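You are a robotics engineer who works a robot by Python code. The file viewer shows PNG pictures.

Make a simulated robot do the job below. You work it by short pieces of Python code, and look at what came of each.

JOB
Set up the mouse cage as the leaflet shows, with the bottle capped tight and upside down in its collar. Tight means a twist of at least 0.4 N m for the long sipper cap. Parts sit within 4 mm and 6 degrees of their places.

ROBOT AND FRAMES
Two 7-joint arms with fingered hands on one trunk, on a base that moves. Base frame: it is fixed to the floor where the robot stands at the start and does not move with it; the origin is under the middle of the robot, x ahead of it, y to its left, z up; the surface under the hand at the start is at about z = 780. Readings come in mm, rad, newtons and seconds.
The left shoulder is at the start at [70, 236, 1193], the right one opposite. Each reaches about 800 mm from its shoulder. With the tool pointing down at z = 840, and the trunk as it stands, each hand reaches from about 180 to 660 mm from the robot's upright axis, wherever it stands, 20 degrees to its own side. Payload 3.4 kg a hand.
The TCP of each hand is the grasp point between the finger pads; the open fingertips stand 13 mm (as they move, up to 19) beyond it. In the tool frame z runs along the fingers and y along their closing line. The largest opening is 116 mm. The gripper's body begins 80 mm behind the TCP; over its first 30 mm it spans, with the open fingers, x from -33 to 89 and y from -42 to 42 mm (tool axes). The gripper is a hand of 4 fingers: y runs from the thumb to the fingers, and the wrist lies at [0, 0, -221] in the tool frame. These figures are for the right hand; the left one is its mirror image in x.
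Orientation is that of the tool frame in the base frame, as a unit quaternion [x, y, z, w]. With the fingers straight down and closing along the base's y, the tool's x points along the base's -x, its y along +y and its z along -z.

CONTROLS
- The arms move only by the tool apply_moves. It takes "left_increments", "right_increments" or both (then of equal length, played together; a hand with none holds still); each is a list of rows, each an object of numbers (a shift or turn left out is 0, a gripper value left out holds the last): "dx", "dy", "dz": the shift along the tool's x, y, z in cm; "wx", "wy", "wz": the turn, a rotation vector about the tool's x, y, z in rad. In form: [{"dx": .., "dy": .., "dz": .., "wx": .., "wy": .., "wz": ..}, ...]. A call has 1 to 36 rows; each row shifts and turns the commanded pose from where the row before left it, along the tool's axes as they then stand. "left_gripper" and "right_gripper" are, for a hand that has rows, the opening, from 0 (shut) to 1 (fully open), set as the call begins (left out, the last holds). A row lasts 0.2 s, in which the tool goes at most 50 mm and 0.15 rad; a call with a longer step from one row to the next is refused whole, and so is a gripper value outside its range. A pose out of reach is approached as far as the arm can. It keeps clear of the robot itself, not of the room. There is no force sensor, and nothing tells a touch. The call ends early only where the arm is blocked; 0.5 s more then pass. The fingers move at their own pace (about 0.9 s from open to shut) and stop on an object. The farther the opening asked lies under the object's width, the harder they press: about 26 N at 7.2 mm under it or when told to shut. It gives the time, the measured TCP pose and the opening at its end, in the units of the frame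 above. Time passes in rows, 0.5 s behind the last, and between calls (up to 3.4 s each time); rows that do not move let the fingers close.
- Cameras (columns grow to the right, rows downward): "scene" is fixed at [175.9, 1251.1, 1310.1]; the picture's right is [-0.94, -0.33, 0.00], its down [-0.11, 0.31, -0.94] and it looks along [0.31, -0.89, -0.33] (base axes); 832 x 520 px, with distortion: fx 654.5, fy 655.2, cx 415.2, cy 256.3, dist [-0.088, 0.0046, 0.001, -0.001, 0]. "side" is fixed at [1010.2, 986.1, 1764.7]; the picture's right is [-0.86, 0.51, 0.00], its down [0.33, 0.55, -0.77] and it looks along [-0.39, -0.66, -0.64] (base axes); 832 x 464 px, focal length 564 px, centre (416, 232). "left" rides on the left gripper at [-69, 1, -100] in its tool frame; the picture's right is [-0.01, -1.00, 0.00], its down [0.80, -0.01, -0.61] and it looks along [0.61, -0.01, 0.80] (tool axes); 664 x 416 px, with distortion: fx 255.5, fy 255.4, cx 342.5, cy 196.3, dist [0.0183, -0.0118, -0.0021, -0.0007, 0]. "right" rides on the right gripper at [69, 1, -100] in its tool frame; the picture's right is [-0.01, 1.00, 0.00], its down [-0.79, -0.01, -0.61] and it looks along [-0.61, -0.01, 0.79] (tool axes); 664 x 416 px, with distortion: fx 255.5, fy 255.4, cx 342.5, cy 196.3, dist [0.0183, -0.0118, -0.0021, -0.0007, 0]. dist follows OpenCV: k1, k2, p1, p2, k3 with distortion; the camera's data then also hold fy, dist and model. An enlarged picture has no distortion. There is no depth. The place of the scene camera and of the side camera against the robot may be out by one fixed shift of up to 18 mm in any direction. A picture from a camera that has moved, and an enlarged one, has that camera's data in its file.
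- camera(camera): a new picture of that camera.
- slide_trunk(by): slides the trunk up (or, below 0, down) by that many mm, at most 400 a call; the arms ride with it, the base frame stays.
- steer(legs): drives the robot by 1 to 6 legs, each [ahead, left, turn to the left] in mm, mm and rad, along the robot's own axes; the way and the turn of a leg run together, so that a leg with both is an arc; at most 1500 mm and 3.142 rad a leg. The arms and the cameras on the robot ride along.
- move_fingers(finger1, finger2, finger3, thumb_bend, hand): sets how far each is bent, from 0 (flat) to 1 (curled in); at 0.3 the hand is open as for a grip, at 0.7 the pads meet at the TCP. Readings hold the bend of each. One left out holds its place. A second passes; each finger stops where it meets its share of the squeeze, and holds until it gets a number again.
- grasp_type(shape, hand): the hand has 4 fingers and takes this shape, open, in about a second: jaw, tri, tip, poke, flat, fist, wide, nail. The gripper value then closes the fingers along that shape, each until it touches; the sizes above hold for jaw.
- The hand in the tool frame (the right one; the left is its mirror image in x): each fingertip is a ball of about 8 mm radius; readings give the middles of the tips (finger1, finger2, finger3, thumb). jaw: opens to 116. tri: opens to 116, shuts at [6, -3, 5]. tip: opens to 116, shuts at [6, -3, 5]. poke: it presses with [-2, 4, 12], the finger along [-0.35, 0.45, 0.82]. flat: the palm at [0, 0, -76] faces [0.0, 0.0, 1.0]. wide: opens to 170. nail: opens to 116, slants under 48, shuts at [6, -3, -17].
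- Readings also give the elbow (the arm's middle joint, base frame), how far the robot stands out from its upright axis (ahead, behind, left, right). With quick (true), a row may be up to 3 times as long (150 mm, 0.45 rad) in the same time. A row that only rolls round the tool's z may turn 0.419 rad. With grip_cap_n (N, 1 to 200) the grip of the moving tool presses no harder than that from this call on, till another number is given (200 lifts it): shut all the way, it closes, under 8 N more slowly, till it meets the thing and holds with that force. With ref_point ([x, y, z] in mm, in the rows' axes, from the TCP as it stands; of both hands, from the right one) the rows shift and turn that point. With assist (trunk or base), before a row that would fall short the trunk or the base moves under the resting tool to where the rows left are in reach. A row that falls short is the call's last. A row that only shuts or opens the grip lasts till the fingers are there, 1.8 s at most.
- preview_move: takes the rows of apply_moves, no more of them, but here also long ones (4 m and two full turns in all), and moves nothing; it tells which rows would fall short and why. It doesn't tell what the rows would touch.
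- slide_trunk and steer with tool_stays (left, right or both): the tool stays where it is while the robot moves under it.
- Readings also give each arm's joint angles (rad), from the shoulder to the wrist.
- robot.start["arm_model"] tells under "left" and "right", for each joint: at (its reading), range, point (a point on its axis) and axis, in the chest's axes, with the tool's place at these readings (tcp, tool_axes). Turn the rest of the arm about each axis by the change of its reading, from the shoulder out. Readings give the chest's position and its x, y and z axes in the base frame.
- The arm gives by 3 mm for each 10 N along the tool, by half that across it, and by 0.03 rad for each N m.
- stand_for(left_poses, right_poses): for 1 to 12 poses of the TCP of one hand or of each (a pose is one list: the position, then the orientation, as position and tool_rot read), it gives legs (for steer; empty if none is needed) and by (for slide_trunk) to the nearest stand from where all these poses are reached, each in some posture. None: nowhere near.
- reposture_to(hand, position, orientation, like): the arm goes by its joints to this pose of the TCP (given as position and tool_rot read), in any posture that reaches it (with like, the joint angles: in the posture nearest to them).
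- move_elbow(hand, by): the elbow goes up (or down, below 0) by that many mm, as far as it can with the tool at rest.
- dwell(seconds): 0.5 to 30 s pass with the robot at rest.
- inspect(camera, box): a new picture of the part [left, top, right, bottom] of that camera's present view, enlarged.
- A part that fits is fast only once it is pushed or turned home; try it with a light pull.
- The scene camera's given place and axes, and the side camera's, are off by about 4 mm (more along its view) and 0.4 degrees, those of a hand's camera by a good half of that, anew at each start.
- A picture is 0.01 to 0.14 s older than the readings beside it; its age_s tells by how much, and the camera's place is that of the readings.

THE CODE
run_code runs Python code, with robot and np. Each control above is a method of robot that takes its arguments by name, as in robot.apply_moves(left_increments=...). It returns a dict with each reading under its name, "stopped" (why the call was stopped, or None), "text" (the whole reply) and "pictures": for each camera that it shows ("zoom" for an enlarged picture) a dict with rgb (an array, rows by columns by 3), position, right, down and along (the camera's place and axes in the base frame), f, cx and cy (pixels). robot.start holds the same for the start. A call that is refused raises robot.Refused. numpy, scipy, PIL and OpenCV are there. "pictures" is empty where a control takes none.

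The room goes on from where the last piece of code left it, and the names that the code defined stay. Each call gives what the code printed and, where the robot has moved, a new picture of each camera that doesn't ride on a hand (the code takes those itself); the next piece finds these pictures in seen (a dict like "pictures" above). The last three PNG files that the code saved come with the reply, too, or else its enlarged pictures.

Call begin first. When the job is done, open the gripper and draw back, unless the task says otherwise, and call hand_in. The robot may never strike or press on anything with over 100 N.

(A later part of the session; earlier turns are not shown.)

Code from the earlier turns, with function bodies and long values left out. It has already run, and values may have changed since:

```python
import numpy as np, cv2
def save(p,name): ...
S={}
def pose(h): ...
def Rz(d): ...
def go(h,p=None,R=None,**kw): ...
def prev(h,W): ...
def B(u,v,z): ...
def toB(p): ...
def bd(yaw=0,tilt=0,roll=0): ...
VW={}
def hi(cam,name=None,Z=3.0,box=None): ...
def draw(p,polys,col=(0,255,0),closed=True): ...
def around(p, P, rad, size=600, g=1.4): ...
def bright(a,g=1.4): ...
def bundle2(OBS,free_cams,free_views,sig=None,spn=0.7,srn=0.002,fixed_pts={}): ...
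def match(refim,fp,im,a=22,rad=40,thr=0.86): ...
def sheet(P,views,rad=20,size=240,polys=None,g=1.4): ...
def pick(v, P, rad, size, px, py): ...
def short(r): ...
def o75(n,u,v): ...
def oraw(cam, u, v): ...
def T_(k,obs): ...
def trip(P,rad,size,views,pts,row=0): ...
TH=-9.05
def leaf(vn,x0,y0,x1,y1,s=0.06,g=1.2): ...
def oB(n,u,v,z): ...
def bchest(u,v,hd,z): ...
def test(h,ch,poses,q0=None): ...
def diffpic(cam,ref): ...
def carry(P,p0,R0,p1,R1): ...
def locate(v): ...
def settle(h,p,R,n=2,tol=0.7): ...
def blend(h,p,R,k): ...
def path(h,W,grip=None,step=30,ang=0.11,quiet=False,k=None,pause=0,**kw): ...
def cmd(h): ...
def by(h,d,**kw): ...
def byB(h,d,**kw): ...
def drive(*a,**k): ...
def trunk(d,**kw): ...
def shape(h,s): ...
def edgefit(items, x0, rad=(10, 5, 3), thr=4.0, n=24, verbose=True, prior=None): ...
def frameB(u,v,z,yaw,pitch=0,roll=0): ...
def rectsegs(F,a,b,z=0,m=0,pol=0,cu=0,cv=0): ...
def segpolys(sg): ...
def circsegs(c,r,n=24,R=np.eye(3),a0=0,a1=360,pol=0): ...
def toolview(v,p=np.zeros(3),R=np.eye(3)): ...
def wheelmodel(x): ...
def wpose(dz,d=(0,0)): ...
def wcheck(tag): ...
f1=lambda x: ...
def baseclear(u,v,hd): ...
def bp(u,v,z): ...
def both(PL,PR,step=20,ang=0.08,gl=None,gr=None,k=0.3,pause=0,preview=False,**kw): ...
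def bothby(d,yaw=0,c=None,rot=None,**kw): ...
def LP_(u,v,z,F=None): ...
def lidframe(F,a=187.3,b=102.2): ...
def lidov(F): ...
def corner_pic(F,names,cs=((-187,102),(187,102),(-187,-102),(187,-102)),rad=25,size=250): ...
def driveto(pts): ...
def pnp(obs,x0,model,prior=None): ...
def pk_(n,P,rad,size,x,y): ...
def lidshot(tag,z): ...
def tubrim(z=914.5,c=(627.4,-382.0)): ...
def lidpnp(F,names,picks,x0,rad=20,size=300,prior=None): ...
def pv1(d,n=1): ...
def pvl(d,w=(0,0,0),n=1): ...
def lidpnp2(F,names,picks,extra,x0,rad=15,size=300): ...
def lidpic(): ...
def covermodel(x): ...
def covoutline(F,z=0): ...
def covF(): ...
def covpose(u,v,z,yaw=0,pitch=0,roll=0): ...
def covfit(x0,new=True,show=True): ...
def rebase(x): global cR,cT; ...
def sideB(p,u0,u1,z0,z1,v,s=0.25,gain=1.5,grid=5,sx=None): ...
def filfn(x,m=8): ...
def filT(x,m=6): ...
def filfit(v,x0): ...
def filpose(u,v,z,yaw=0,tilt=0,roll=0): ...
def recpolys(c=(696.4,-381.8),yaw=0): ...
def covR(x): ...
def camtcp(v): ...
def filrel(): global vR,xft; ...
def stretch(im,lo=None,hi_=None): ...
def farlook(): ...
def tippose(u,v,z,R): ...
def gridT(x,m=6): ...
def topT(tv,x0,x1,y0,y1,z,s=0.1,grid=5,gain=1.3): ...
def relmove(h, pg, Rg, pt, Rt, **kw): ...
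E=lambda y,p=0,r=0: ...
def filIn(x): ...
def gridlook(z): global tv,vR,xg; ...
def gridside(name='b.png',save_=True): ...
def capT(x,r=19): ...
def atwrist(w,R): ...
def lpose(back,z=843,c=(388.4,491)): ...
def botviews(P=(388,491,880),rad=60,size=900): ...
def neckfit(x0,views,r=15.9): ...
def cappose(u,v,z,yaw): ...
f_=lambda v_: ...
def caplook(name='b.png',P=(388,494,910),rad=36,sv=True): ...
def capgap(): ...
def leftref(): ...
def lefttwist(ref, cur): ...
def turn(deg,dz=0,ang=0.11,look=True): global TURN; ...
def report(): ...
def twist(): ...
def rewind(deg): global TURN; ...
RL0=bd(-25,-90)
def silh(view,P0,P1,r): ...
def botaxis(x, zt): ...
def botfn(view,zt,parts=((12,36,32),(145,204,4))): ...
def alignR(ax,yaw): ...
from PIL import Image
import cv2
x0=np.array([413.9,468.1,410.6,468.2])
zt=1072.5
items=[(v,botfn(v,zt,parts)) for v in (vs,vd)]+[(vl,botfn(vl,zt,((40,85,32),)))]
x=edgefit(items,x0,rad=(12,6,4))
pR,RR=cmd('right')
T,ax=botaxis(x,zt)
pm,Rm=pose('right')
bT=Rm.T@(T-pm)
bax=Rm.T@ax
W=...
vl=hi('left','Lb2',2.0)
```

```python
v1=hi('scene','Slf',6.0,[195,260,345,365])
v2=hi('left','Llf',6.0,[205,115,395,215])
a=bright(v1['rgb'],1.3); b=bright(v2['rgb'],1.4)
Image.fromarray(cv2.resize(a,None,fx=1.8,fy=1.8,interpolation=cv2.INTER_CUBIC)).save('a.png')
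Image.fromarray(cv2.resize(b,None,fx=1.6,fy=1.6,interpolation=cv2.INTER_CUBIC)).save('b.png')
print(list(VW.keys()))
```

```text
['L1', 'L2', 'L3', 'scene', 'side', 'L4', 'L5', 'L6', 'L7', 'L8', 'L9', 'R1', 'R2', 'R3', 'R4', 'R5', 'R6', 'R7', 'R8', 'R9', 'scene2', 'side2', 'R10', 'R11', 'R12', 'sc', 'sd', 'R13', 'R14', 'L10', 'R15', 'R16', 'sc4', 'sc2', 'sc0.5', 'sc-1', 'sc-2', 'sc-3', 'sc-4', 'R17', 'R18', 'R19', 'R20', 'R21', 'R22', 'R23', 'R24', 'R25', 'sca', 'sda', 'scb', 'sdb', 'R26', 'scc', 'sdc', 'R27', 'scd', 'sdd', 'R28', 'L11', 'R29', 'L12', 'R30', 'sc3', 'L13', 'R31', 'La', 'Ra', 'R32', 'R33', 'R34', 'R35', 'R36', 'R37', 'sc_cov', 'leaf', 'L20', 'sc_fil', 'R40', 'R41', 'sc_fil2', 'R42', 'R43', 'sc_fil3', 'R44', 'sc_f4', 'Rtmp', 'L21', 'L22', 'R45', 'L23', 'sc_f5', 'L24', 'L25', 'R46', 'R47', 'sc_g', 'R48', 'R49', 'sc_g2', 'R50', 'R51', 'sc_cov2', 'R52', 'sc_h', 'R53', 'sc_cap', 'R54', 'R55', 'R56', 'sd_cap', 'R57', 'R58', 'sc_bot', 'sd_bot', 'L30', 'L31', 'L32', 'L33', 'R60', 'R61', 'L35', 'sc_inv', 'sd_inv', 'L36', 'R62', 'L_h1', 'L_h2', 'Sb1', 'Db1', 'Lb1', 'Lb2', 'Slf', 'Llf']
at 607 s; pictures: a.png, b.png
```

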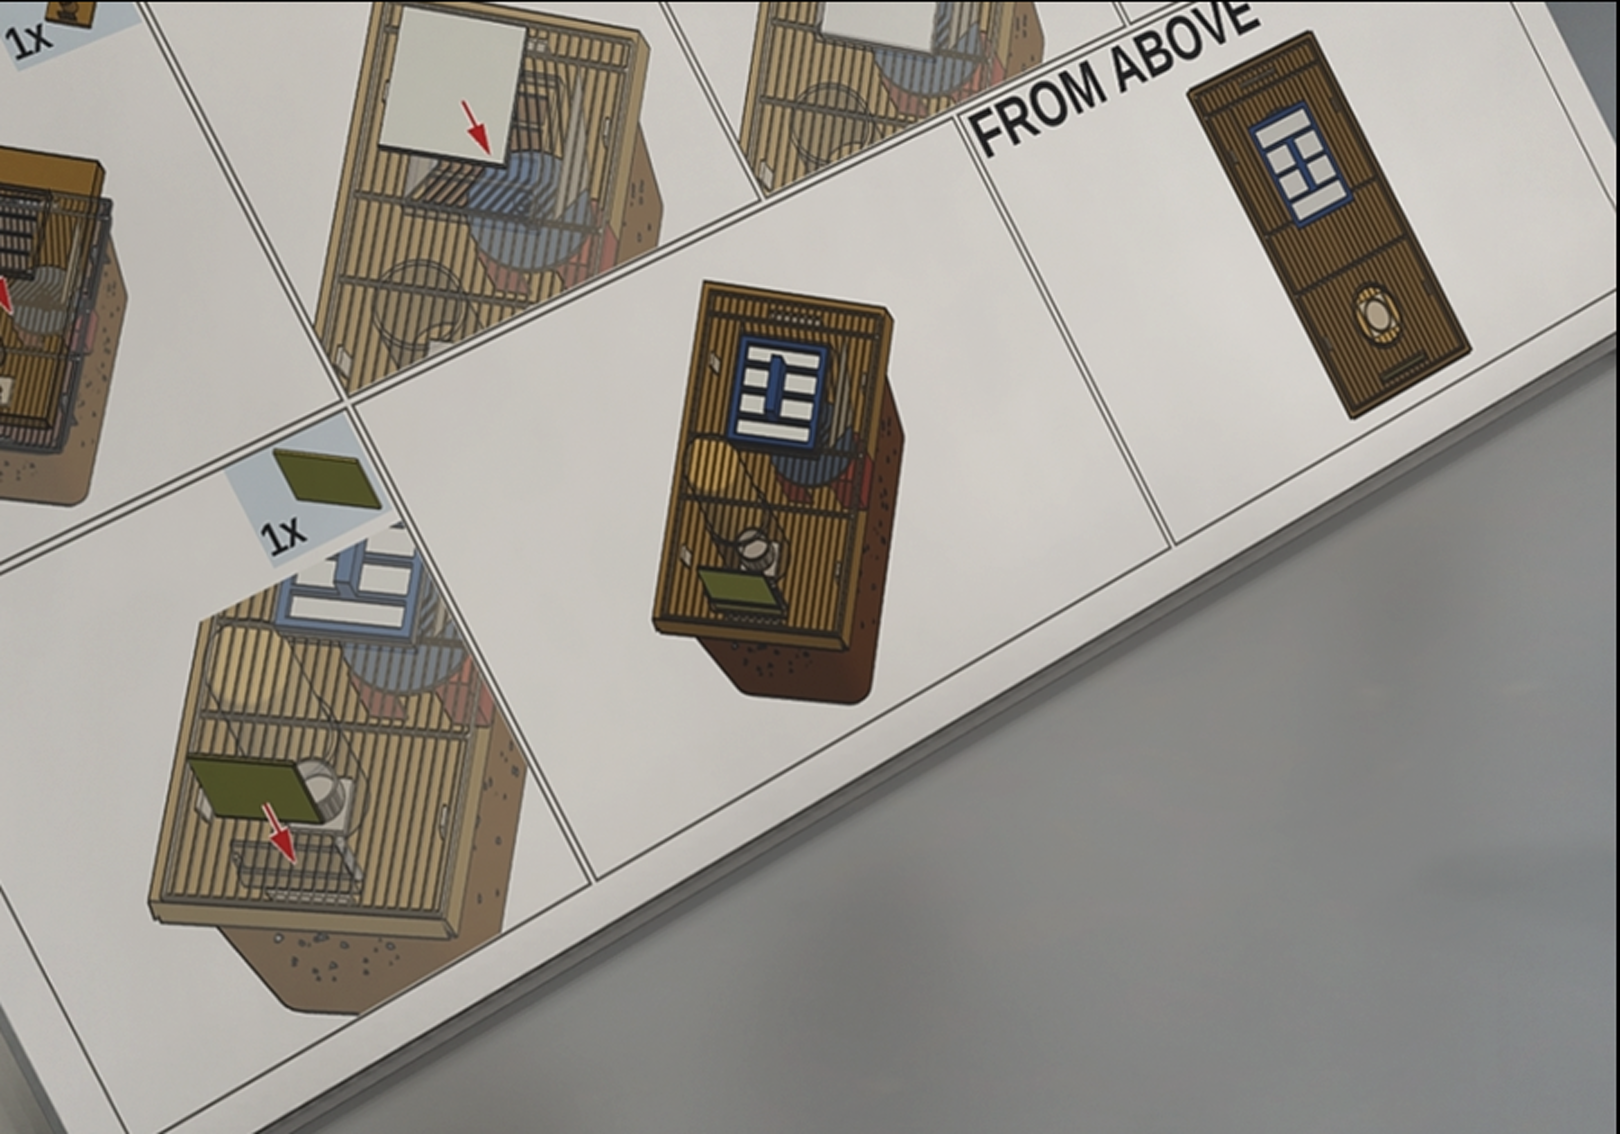

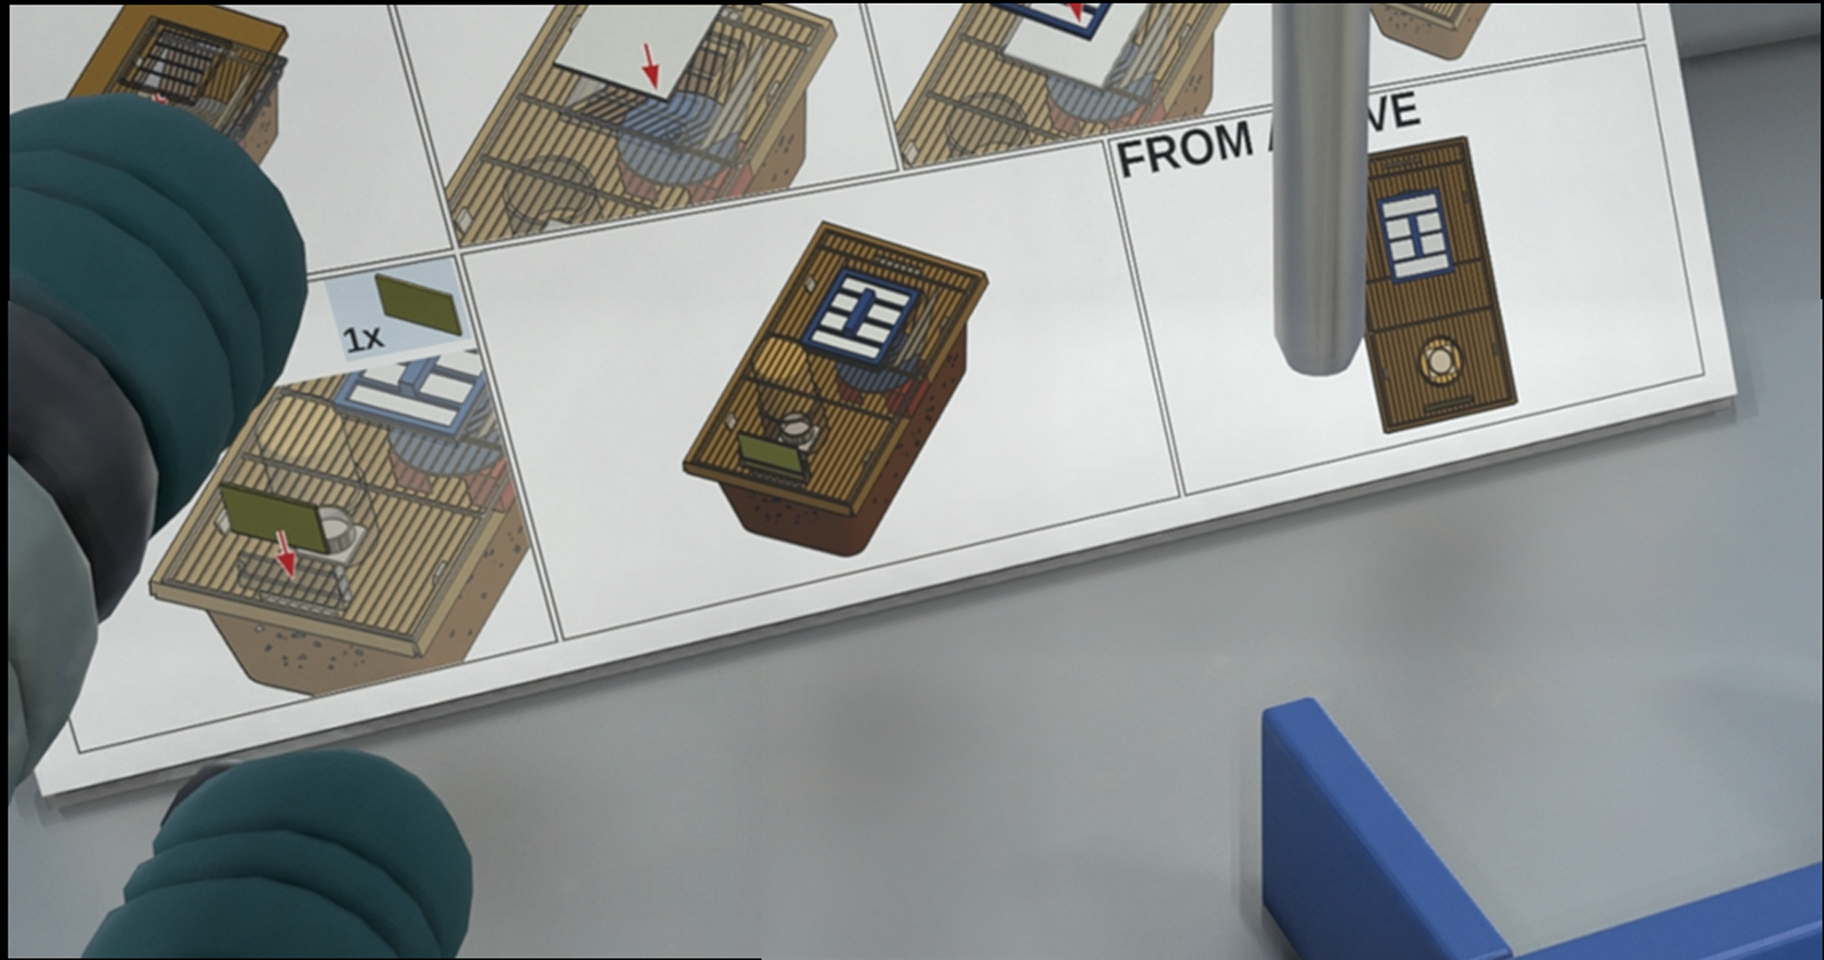

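```python
print([round(baseclear(40+90*t,398-518*t,0)) for t in np.linspace(0,1,6)])
r=drive(130,-120,0)
print(S['stopped'],S['robot x, y, heading'],S['right_finger_gap'])
for h in ('left','right'):
    p,R=pose(h); print(h,toB(p).round(1))
```

```text
[620, 515, 410, 305, 200, 95]
robot at [ 127.53 -123.58] -0.40380361965858214 chest [ 131.71 -120.58 1422.4 ]
left [ 420.63  -10.16 1037.1 ] [ 25.63 -89.71 -50.8 ]
right [ 506.49  -50.76 1199.7 ] [155.22  -0.88   0.27]
None [106.5, -142.1, -0.165] 46.6
left [ 420.6  -10.2 1037.1]
right [ 506.5  -50.8 1199.7]
at 611 s; pictures: scene, side
```

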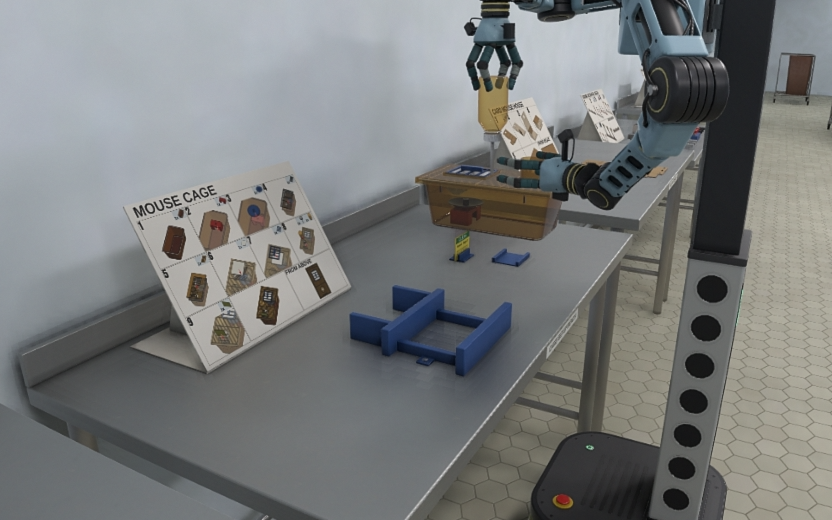

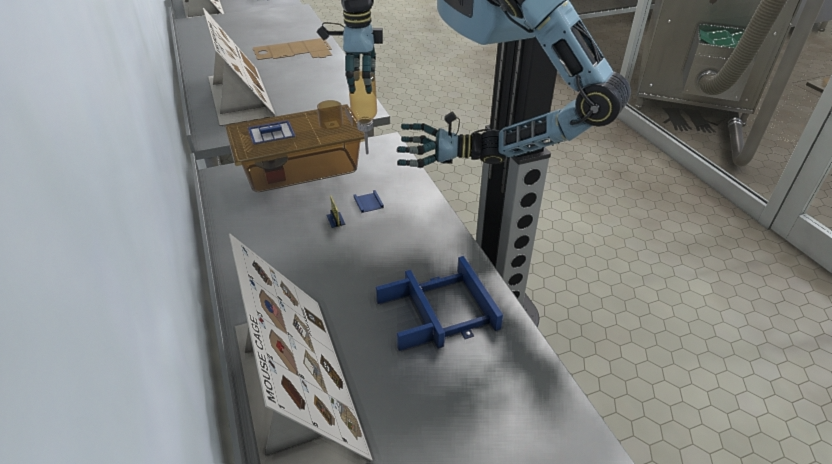

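```python
pL,RLc=cmd('left')
W=[(B(560,80,1160),RLc)]
print(prev('left',W)['text'][:100])
path('left',W,step=30,k=0)
from scipy.spatial.transform import Rotation as Rot
def plumbR(yaw):
    R0=bd(yaw); a=R0@bax; t=np.array([0,0,-1.])
    w=np.cross(a,t); return Rot.from_rotvec(w).as_matrix()@R0
RB=plumbR(180)
def tcp_for(u,v,zbase,R=RB): return B(u,v,zbase)-R@bT
W=[(tcp_for(516.3,-382.3,1213),RB)]
print(prev('right',W)['text'][:100])
if not S['bad']:
    path('right',W,step=25,ang=0.08)
print(S['bad'],S['right_finger_gap'])
```

```text
every row is in reach
left fingertips at the last pose, as now bent (base frame): [[600.0, 33.0, 1180.0], [599.0, 32.0, 1142.0], [538.0, -57.0, 1142.0], [537.0, -57.0, 1179.0]]
every row is in reach
left fingertips at the last pose, as now bent (base frame): [[600.0, 33.0, 118
left B [ 560.77   80.81 1160.9 ] errB [0.77 0.81 0.9 ] rot [-0.07  0.09 -0.05] gap 92.2 q [-0.65  0.93 -0.19  2.22 -1.96 -0.35 -2.16] cz 1424.1
Traceback (most recent call last):
  File "code186", line 12, in <module>
    print(prev('right',W)['text'][:100])
          ~~~~^^^^^^^^^^^
Refused: 243.24262887790883 is not a number from -150 to 150
at 613 s; pictures: scene, side
```

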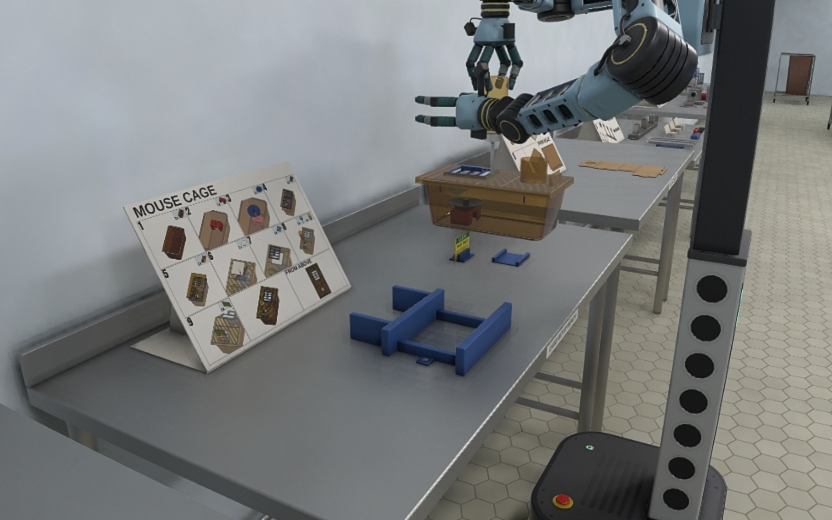

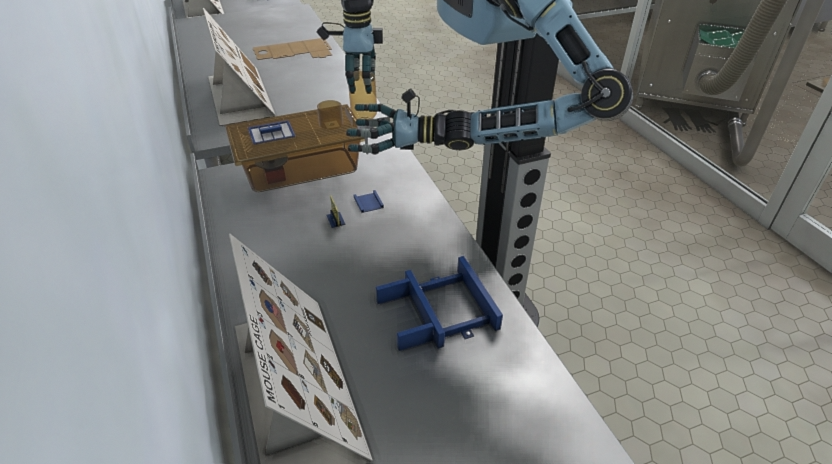

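```python
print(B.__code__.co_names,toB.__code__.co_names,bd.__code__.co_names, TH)
print(Rz(10))
allnames=set()
import types
for n,f in list(globals().items()):
    if isinstance(f,types.FunctionType) and f.__code__.co_filename.startswith('code'):
        def rec(c):
            allnames.update(c.co_names)
            for k in c.co_consts:
                if isinstance(k,types.CodeType): rec(k)
        rec(f.__code__)
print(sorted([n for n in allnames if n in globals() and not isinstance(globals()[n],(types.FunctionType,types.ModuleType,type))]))
```

```text
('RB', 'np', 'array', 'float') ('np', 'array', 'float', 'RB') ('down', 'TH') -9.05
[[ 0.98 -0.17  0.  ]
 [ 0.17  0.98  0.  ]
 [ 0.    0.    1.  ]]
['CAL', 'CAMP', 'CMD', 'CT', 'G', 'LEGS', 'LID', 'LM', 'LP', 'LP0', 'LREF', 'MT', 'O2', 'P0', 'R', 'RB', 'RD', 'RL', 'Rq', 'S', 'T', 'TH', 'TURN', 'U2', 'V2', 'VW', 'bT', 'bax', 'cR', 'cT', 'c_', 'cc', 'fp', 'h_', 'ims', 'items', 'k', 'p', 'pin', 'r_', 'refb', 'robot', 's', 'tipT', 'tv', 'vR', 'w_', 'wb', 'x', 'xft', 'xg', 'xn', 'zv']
at 613 s; pictures: none, as the robot has not moved
```

```python
RBOT=plumbR(180)
RB=Rz(TH)
print(B(413.3,468.9,0), toB([481.9,398.1,0]))
def tcp_for(u,v,zbase,R=None):
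    R=RBOT if R is None else R
    return B(u,v,zbase)-R@bT
print(toB(pose('right')[0]),toB(tcp_for(516.3,-382.3,1213)), RBOT@bax)
W=[(tcp_for(516.3,-382.3,1213),RBOT)]
print(prev('right',W)['text'][:100])
```

```text
[481.91 398.05   0.  ] [413.28 468.95   0.  ]
[ 506.31  -50.89 1199.8 ] [ 515.57 -382.44 1197.39] [ 0.  0. -1.]
every row is in reach
right fingertips at the last pose, as now bent (base frame): [[461.0, -491.0, 1194.0], [424.0, -484.0, 1194.0], [434.0, -425.0, 1194.0], [470.0, -430.0, 1194.0]]
every row is in reach
right fingertips at the last pose, as now bent (base frame): [[461.0, -491.0,
at 613 s; pictures: scene, side
```

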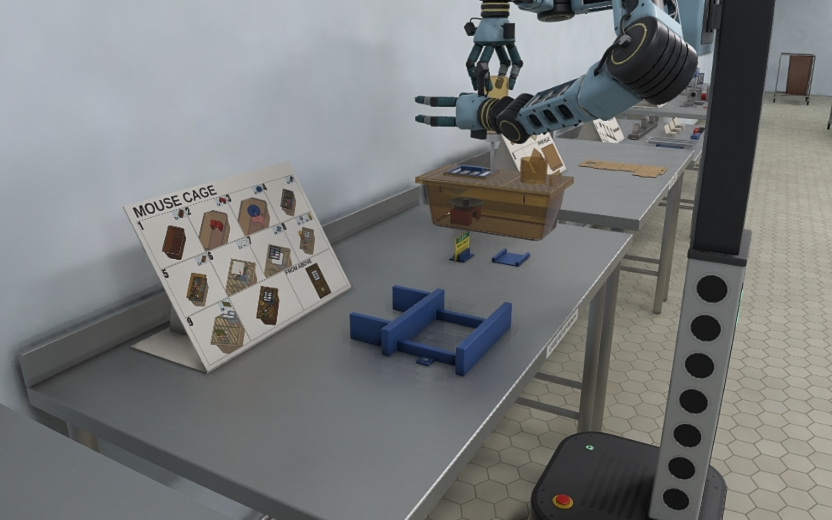

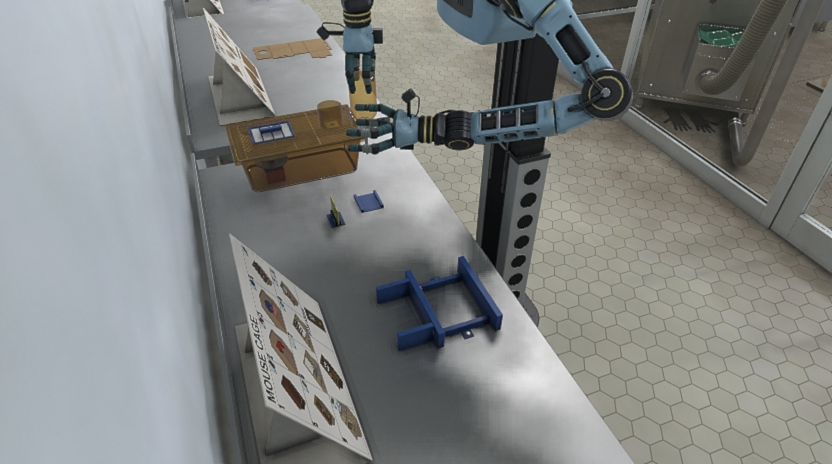

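```python
path('right',W,step=25,ang=0.08)
print(S['bad'],S['right_finger_gap'])
RLo=bd(-65,-90)
WL=[(B(530,0,1080),bd(-45,-90)),(B(500,-110,1020),bd(-75,-90))]
print(prev('left',WL)['text'][:100])
ch=bchest(127.5,-123.6,0,1422)
test('left',ch,WL,q0=np.array(S['left_joint angles']))
```

```text
right B [ 515.92 -384.64 1197.6 ] errB [ 0.35 -2.2   0.21] rot [-0.13  0.04 -0.01] gap 46.8 q [ 1.29  1.25 -1.28  2.19 -1.63  1.65 -0.64] cz 1423.2
False 46.8
every row is in reach
left fingertips at the last pose, as now bent (base frame): [[530.0, -185.0, 1039.0], [529.0, -185.0, 1001.0], [422.0, -196.0, 1001.0], [421.0, -195.0, 1038.0]]
every row is in reach
left fingertips at the last pose, as now bent (base frame): [[530.0, -185.0, 1
left [ 530.    0. 1080.] [ 0.08  1.07 -1.1   1.87 -2.25 -0.61 -1.8 ] err 0.0 0.0 margin 0.61
left [ 500. -110. 1020.] [ 0.8   0.7  -1.94  1.43 -2.45 -0.85 -1.45] err 0.0 0.0 margin 0.41
at 617 s; pictures: scene, side
```

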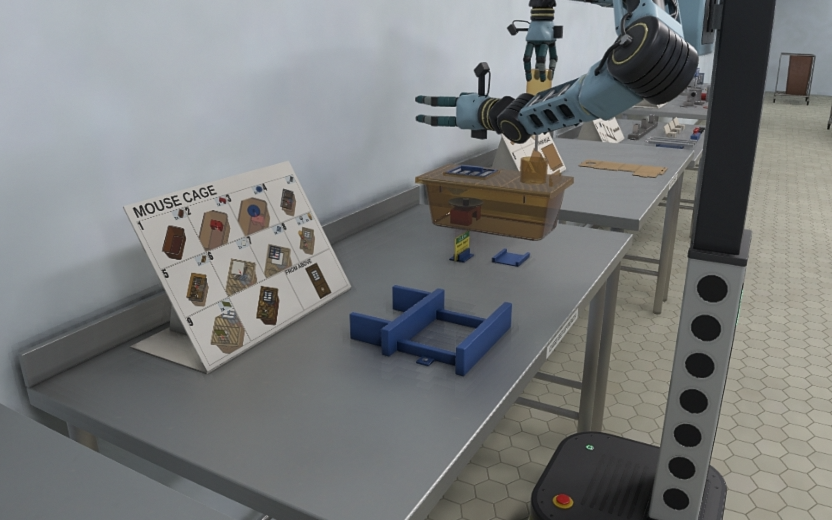

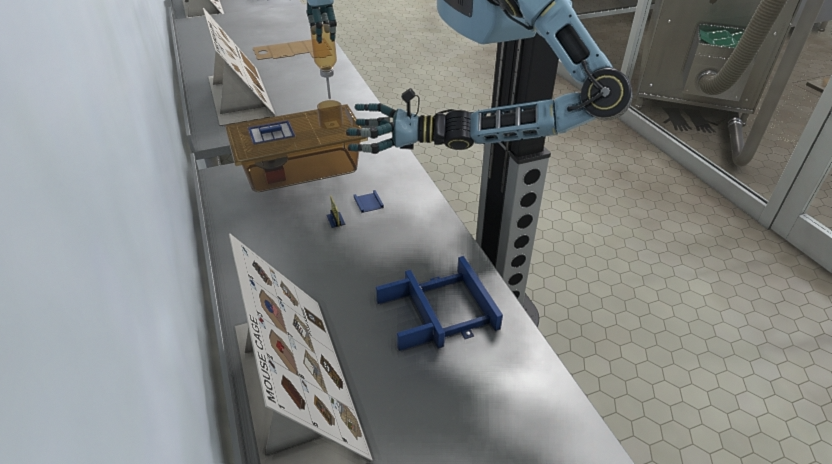

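```python
WL=[(B(530,0,1080),bd(-45,-90)),(B(505,-150,1020),bd(-75,-90))]
t=prev('left',WL)['text']
if t.startswith('every row'):
    path('left',WL,step=30,ang=0.1,k=0)
vl=hi('left','Lc1',3.0); vr=hi('right','Rc1',3.0)
save(vl,'a.png'); save(vr,'b.png')
```

```text
every row is in reach
left fingertips at the last pose, as now bent (base frame): [[529.0, -225.0, 1039.0], [528.0, -225.0, 1001.0], [421.0, -236.0, 1001.0], [420.0, -235.0, 1038.0]]
left B [ 504.93 -151.56 1020.  ] errB [-0.07 -1.56  0.  ] rot [ 0.07 -0.04 -0.04] gap 92.2 q [ 0.68  0.64 -1.76  1.44 -2.56 -0.72 -1.43] cz 1422.5
at 620 s; pictures: scene, side, a.png, b.png
```

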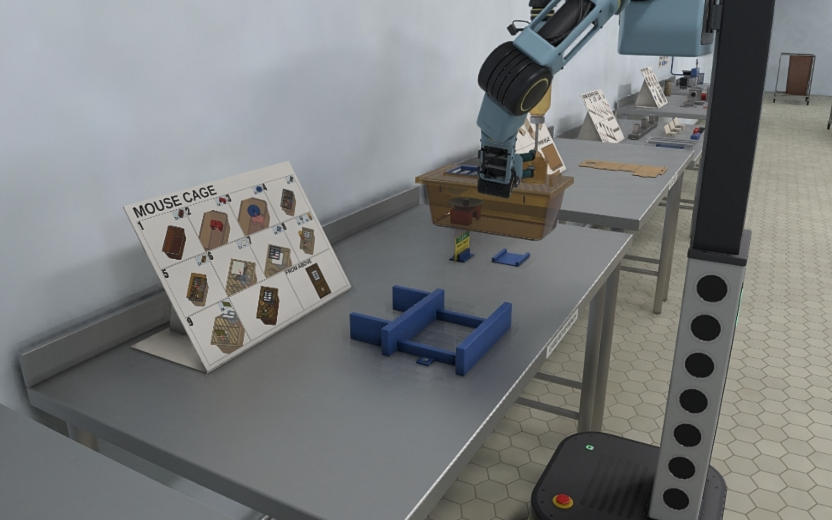

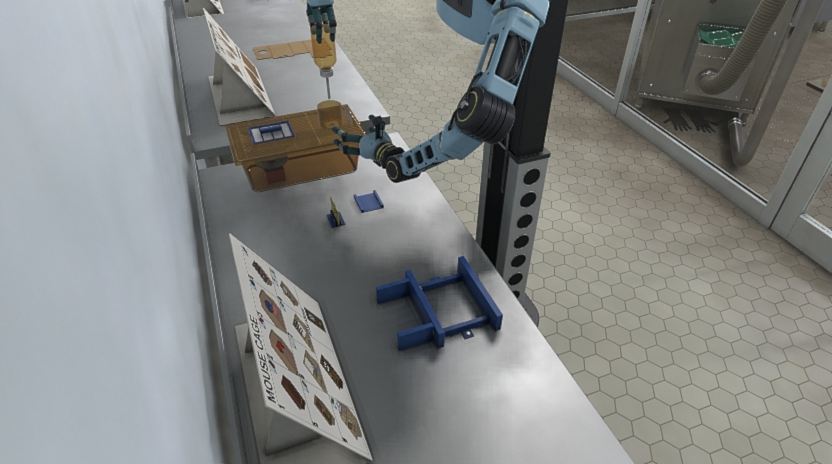

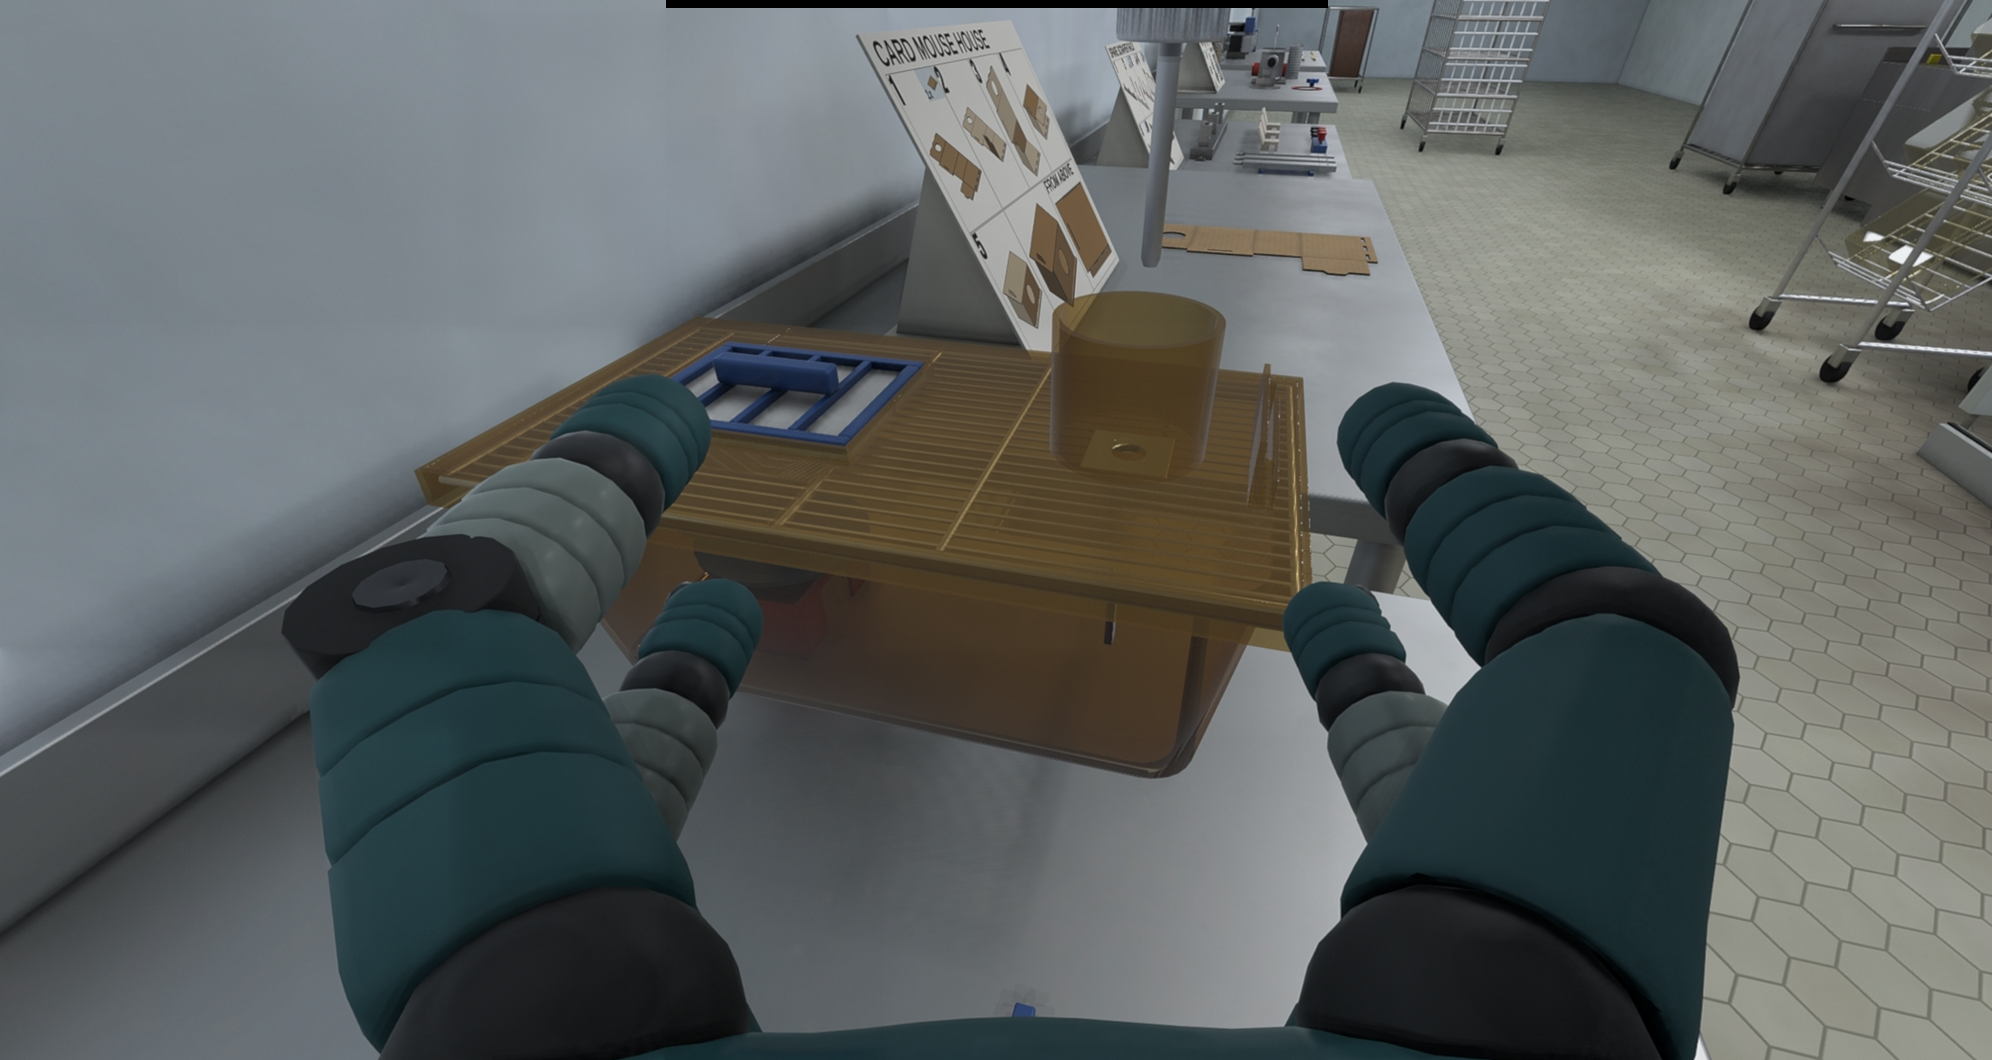

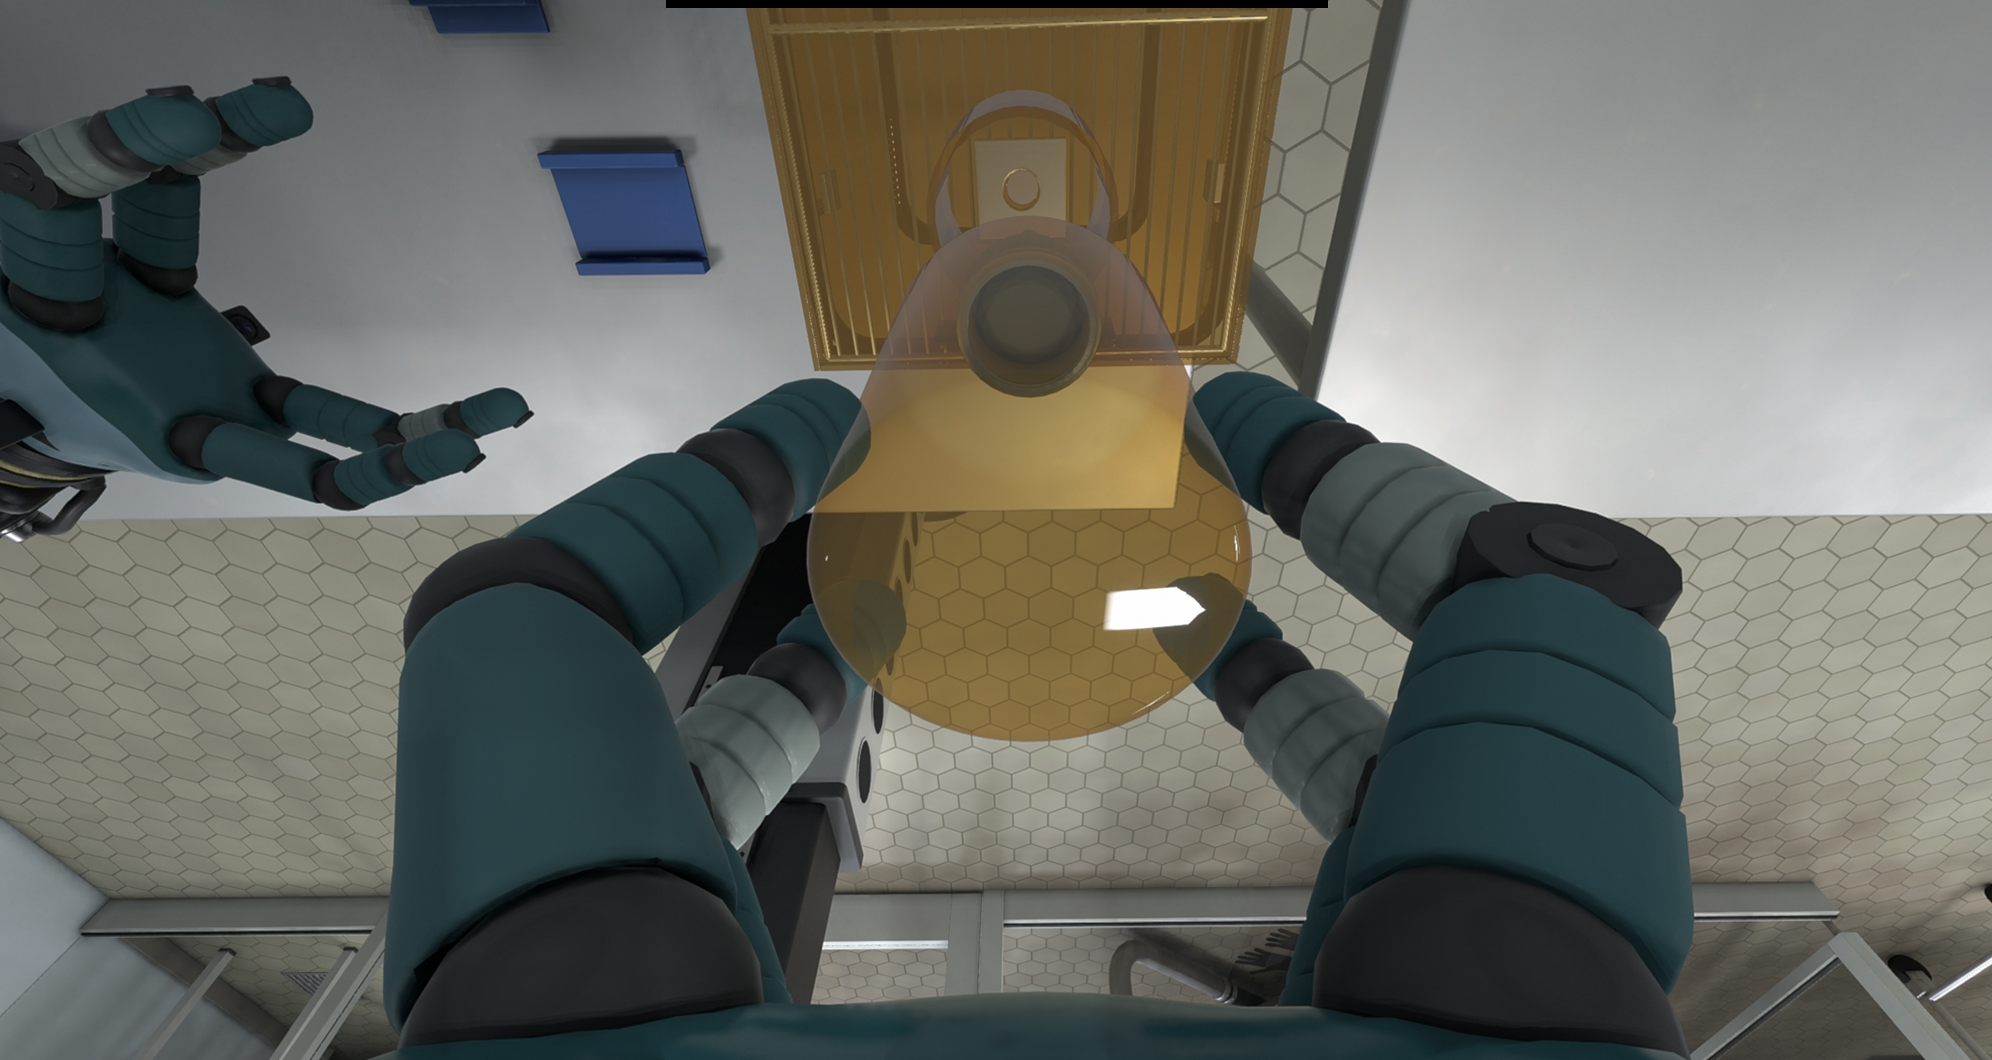

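```python
def colfn(view,parts=((935,975,36.5),)):
    def fn(x):
        o=[]
        for z0,z1,r in parts: o+=silh(view,B(x[0],x[1],z0),B(x[0],x[1],z1),r)
        return o
    return fn
def circfn(z,r,n=24,arc=(0,360)):
    def fn(x):
        a=np.radians(np.linspace(arc[0],arc[1],n+1)); P=[B(x[0]+r*np.cos(t),x[1]+r*np.sin(t),z) for t in a]
        return [(P[i],P[i+1],0) for i in range(n)]
    return fn
print(silh(vl,B(0,0,0),B(0,0,1),3))
def botnow():
    pm,Rm=pose('right'); T0=pm+Rm@bT; a_=Rm@bax; E_=T0+a_*211
    return np.r_[toB(T0)[:2],toB(E_)[:2]],T0[2]
xb,zb=botnow(); print(xb,zb)
def ov(v,segs,P,rad,size=900,g=1.5):
    d=draw(v,segpolys(segs),closed=False)
    if not isinstance(d,dict): d=dict(v,rgb=d)
    a=around(d,P,rad,size,g)
    return a['rgb'] if isinstance(a,dict) else a
cx=np.array([516.3,-382.3])
vl=hi('left','Lc1',6.0,[330,0,450,180]); vr=hi('right','Rc1',6.0,[260,10,430,255])
sg=colfn(vl)(cx)+circfn(982,36.5)(cx)+circfn(921.5,7,12)(cx)+botfn(vl,zb,((145,204,4),))(xb)
sg2=circfn(982,36.5)(cx)+circfn(921.5,7,12)(cx)+botfn(vr,zb,((25,85,32),))(xb)+circfn(zb-135,18.7)(xb[2:])
i1=draw(vl,segpolys(sg),closed=False); i2=draw(vr,segpolys(sg2),closed=False)
i1=i1['rgb'] if isinstance(i1,dict) else i1; i2=i2['rgb'] if isinstance(i2,dict) else i2
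print(i1.shape,i2.shape)
Image.fromarray(np.hstack([bright(i1,1.3)[:1080],bright(i2,1.2)[:1080]])).save('a.png')
```

```text
[(array([0.83, 2.88, 0.  ]), array([0.83, 2.88, 1.  ]), 0), (array([-0.79, -2.89,  0.  ]), array([-0.79, -2.89,  1.  ]), 0)]
[ 515.55 -385.73  515.45 -386.62] 1213.407644084551
(1080, 720, 3) (1470, 1020, 3)
at 620 s; pictures: a.png
```

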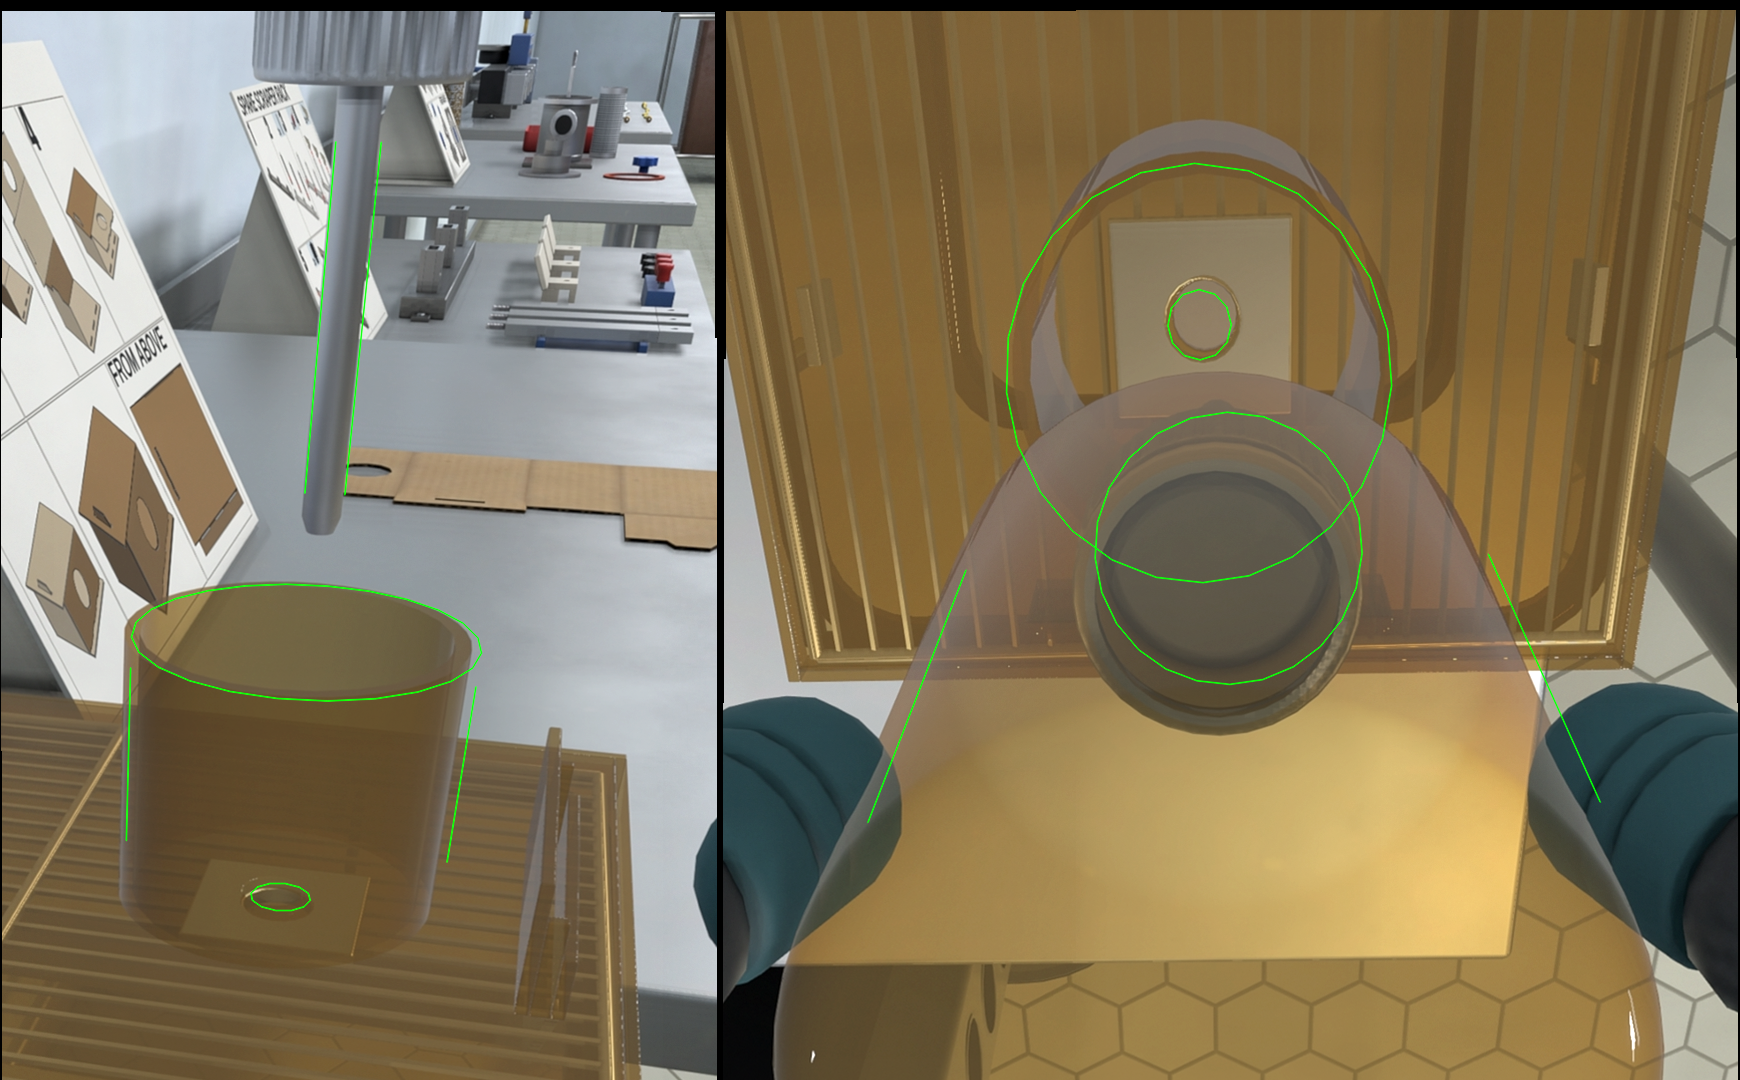

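```python
go('right',tcp_for(517.5,-382.3,1153),RBOT,step=12)
def look(tag=''):
    global vl,vr,xb,zb
    xb,zb=botnow()
    vl=hi('left','Lc'+tag,6.0,[330,0,450,180]); vr=hi('right','Rc'+tag,6.0,[260,10,430,255])
    print('bottle by readings',xb,zb)
look('2')
def getrgb(d): return d['rgb'] if isinstance(d,dict) else d
Image.fromarray(np.hstack([bright(vl['rgb'],1.5)[:1080],bright(vr['rgb'],1.2)[:1080]])).save('a.png')
cl=edgefit([(vl,lambda x: colfn(vl)([x[0],-382.3]))],[518.],rad=(14,8,4)); print('collar u (left)',cl)
zt_=zb
tb=edgefit([(vl,lambda x: botfn(vl,zt_,((20,85,32),(140,165,4)))([x[0],-382.3,x[1],-382.3]))],[517.5,517.5],rad=(12,6,4)); print('bottle u (left)',tb)
```

```text
right B [ 515.31 -381.39 1138.  ] errB [-1.46  1.04  0.61] rot [-0.24  0.03 -0.12] gap 46.8 q [ 1.18  1.22 -1.36  2.17 -1.77  1.52 -0.63] cz 1422.5
bottle by readings [ 516.04 -381.19  515.94 -382.08] 1153.607644084551
fit [518.26] n [46] med 0.8007935844458203
collar u (left) [518.26]
fit [517.37 516.6 ] n [60] med 0.25210605217175874
bottle u (left) [517.37 516.6 ]
at 623 s; pictures: scene, side, a.png
```

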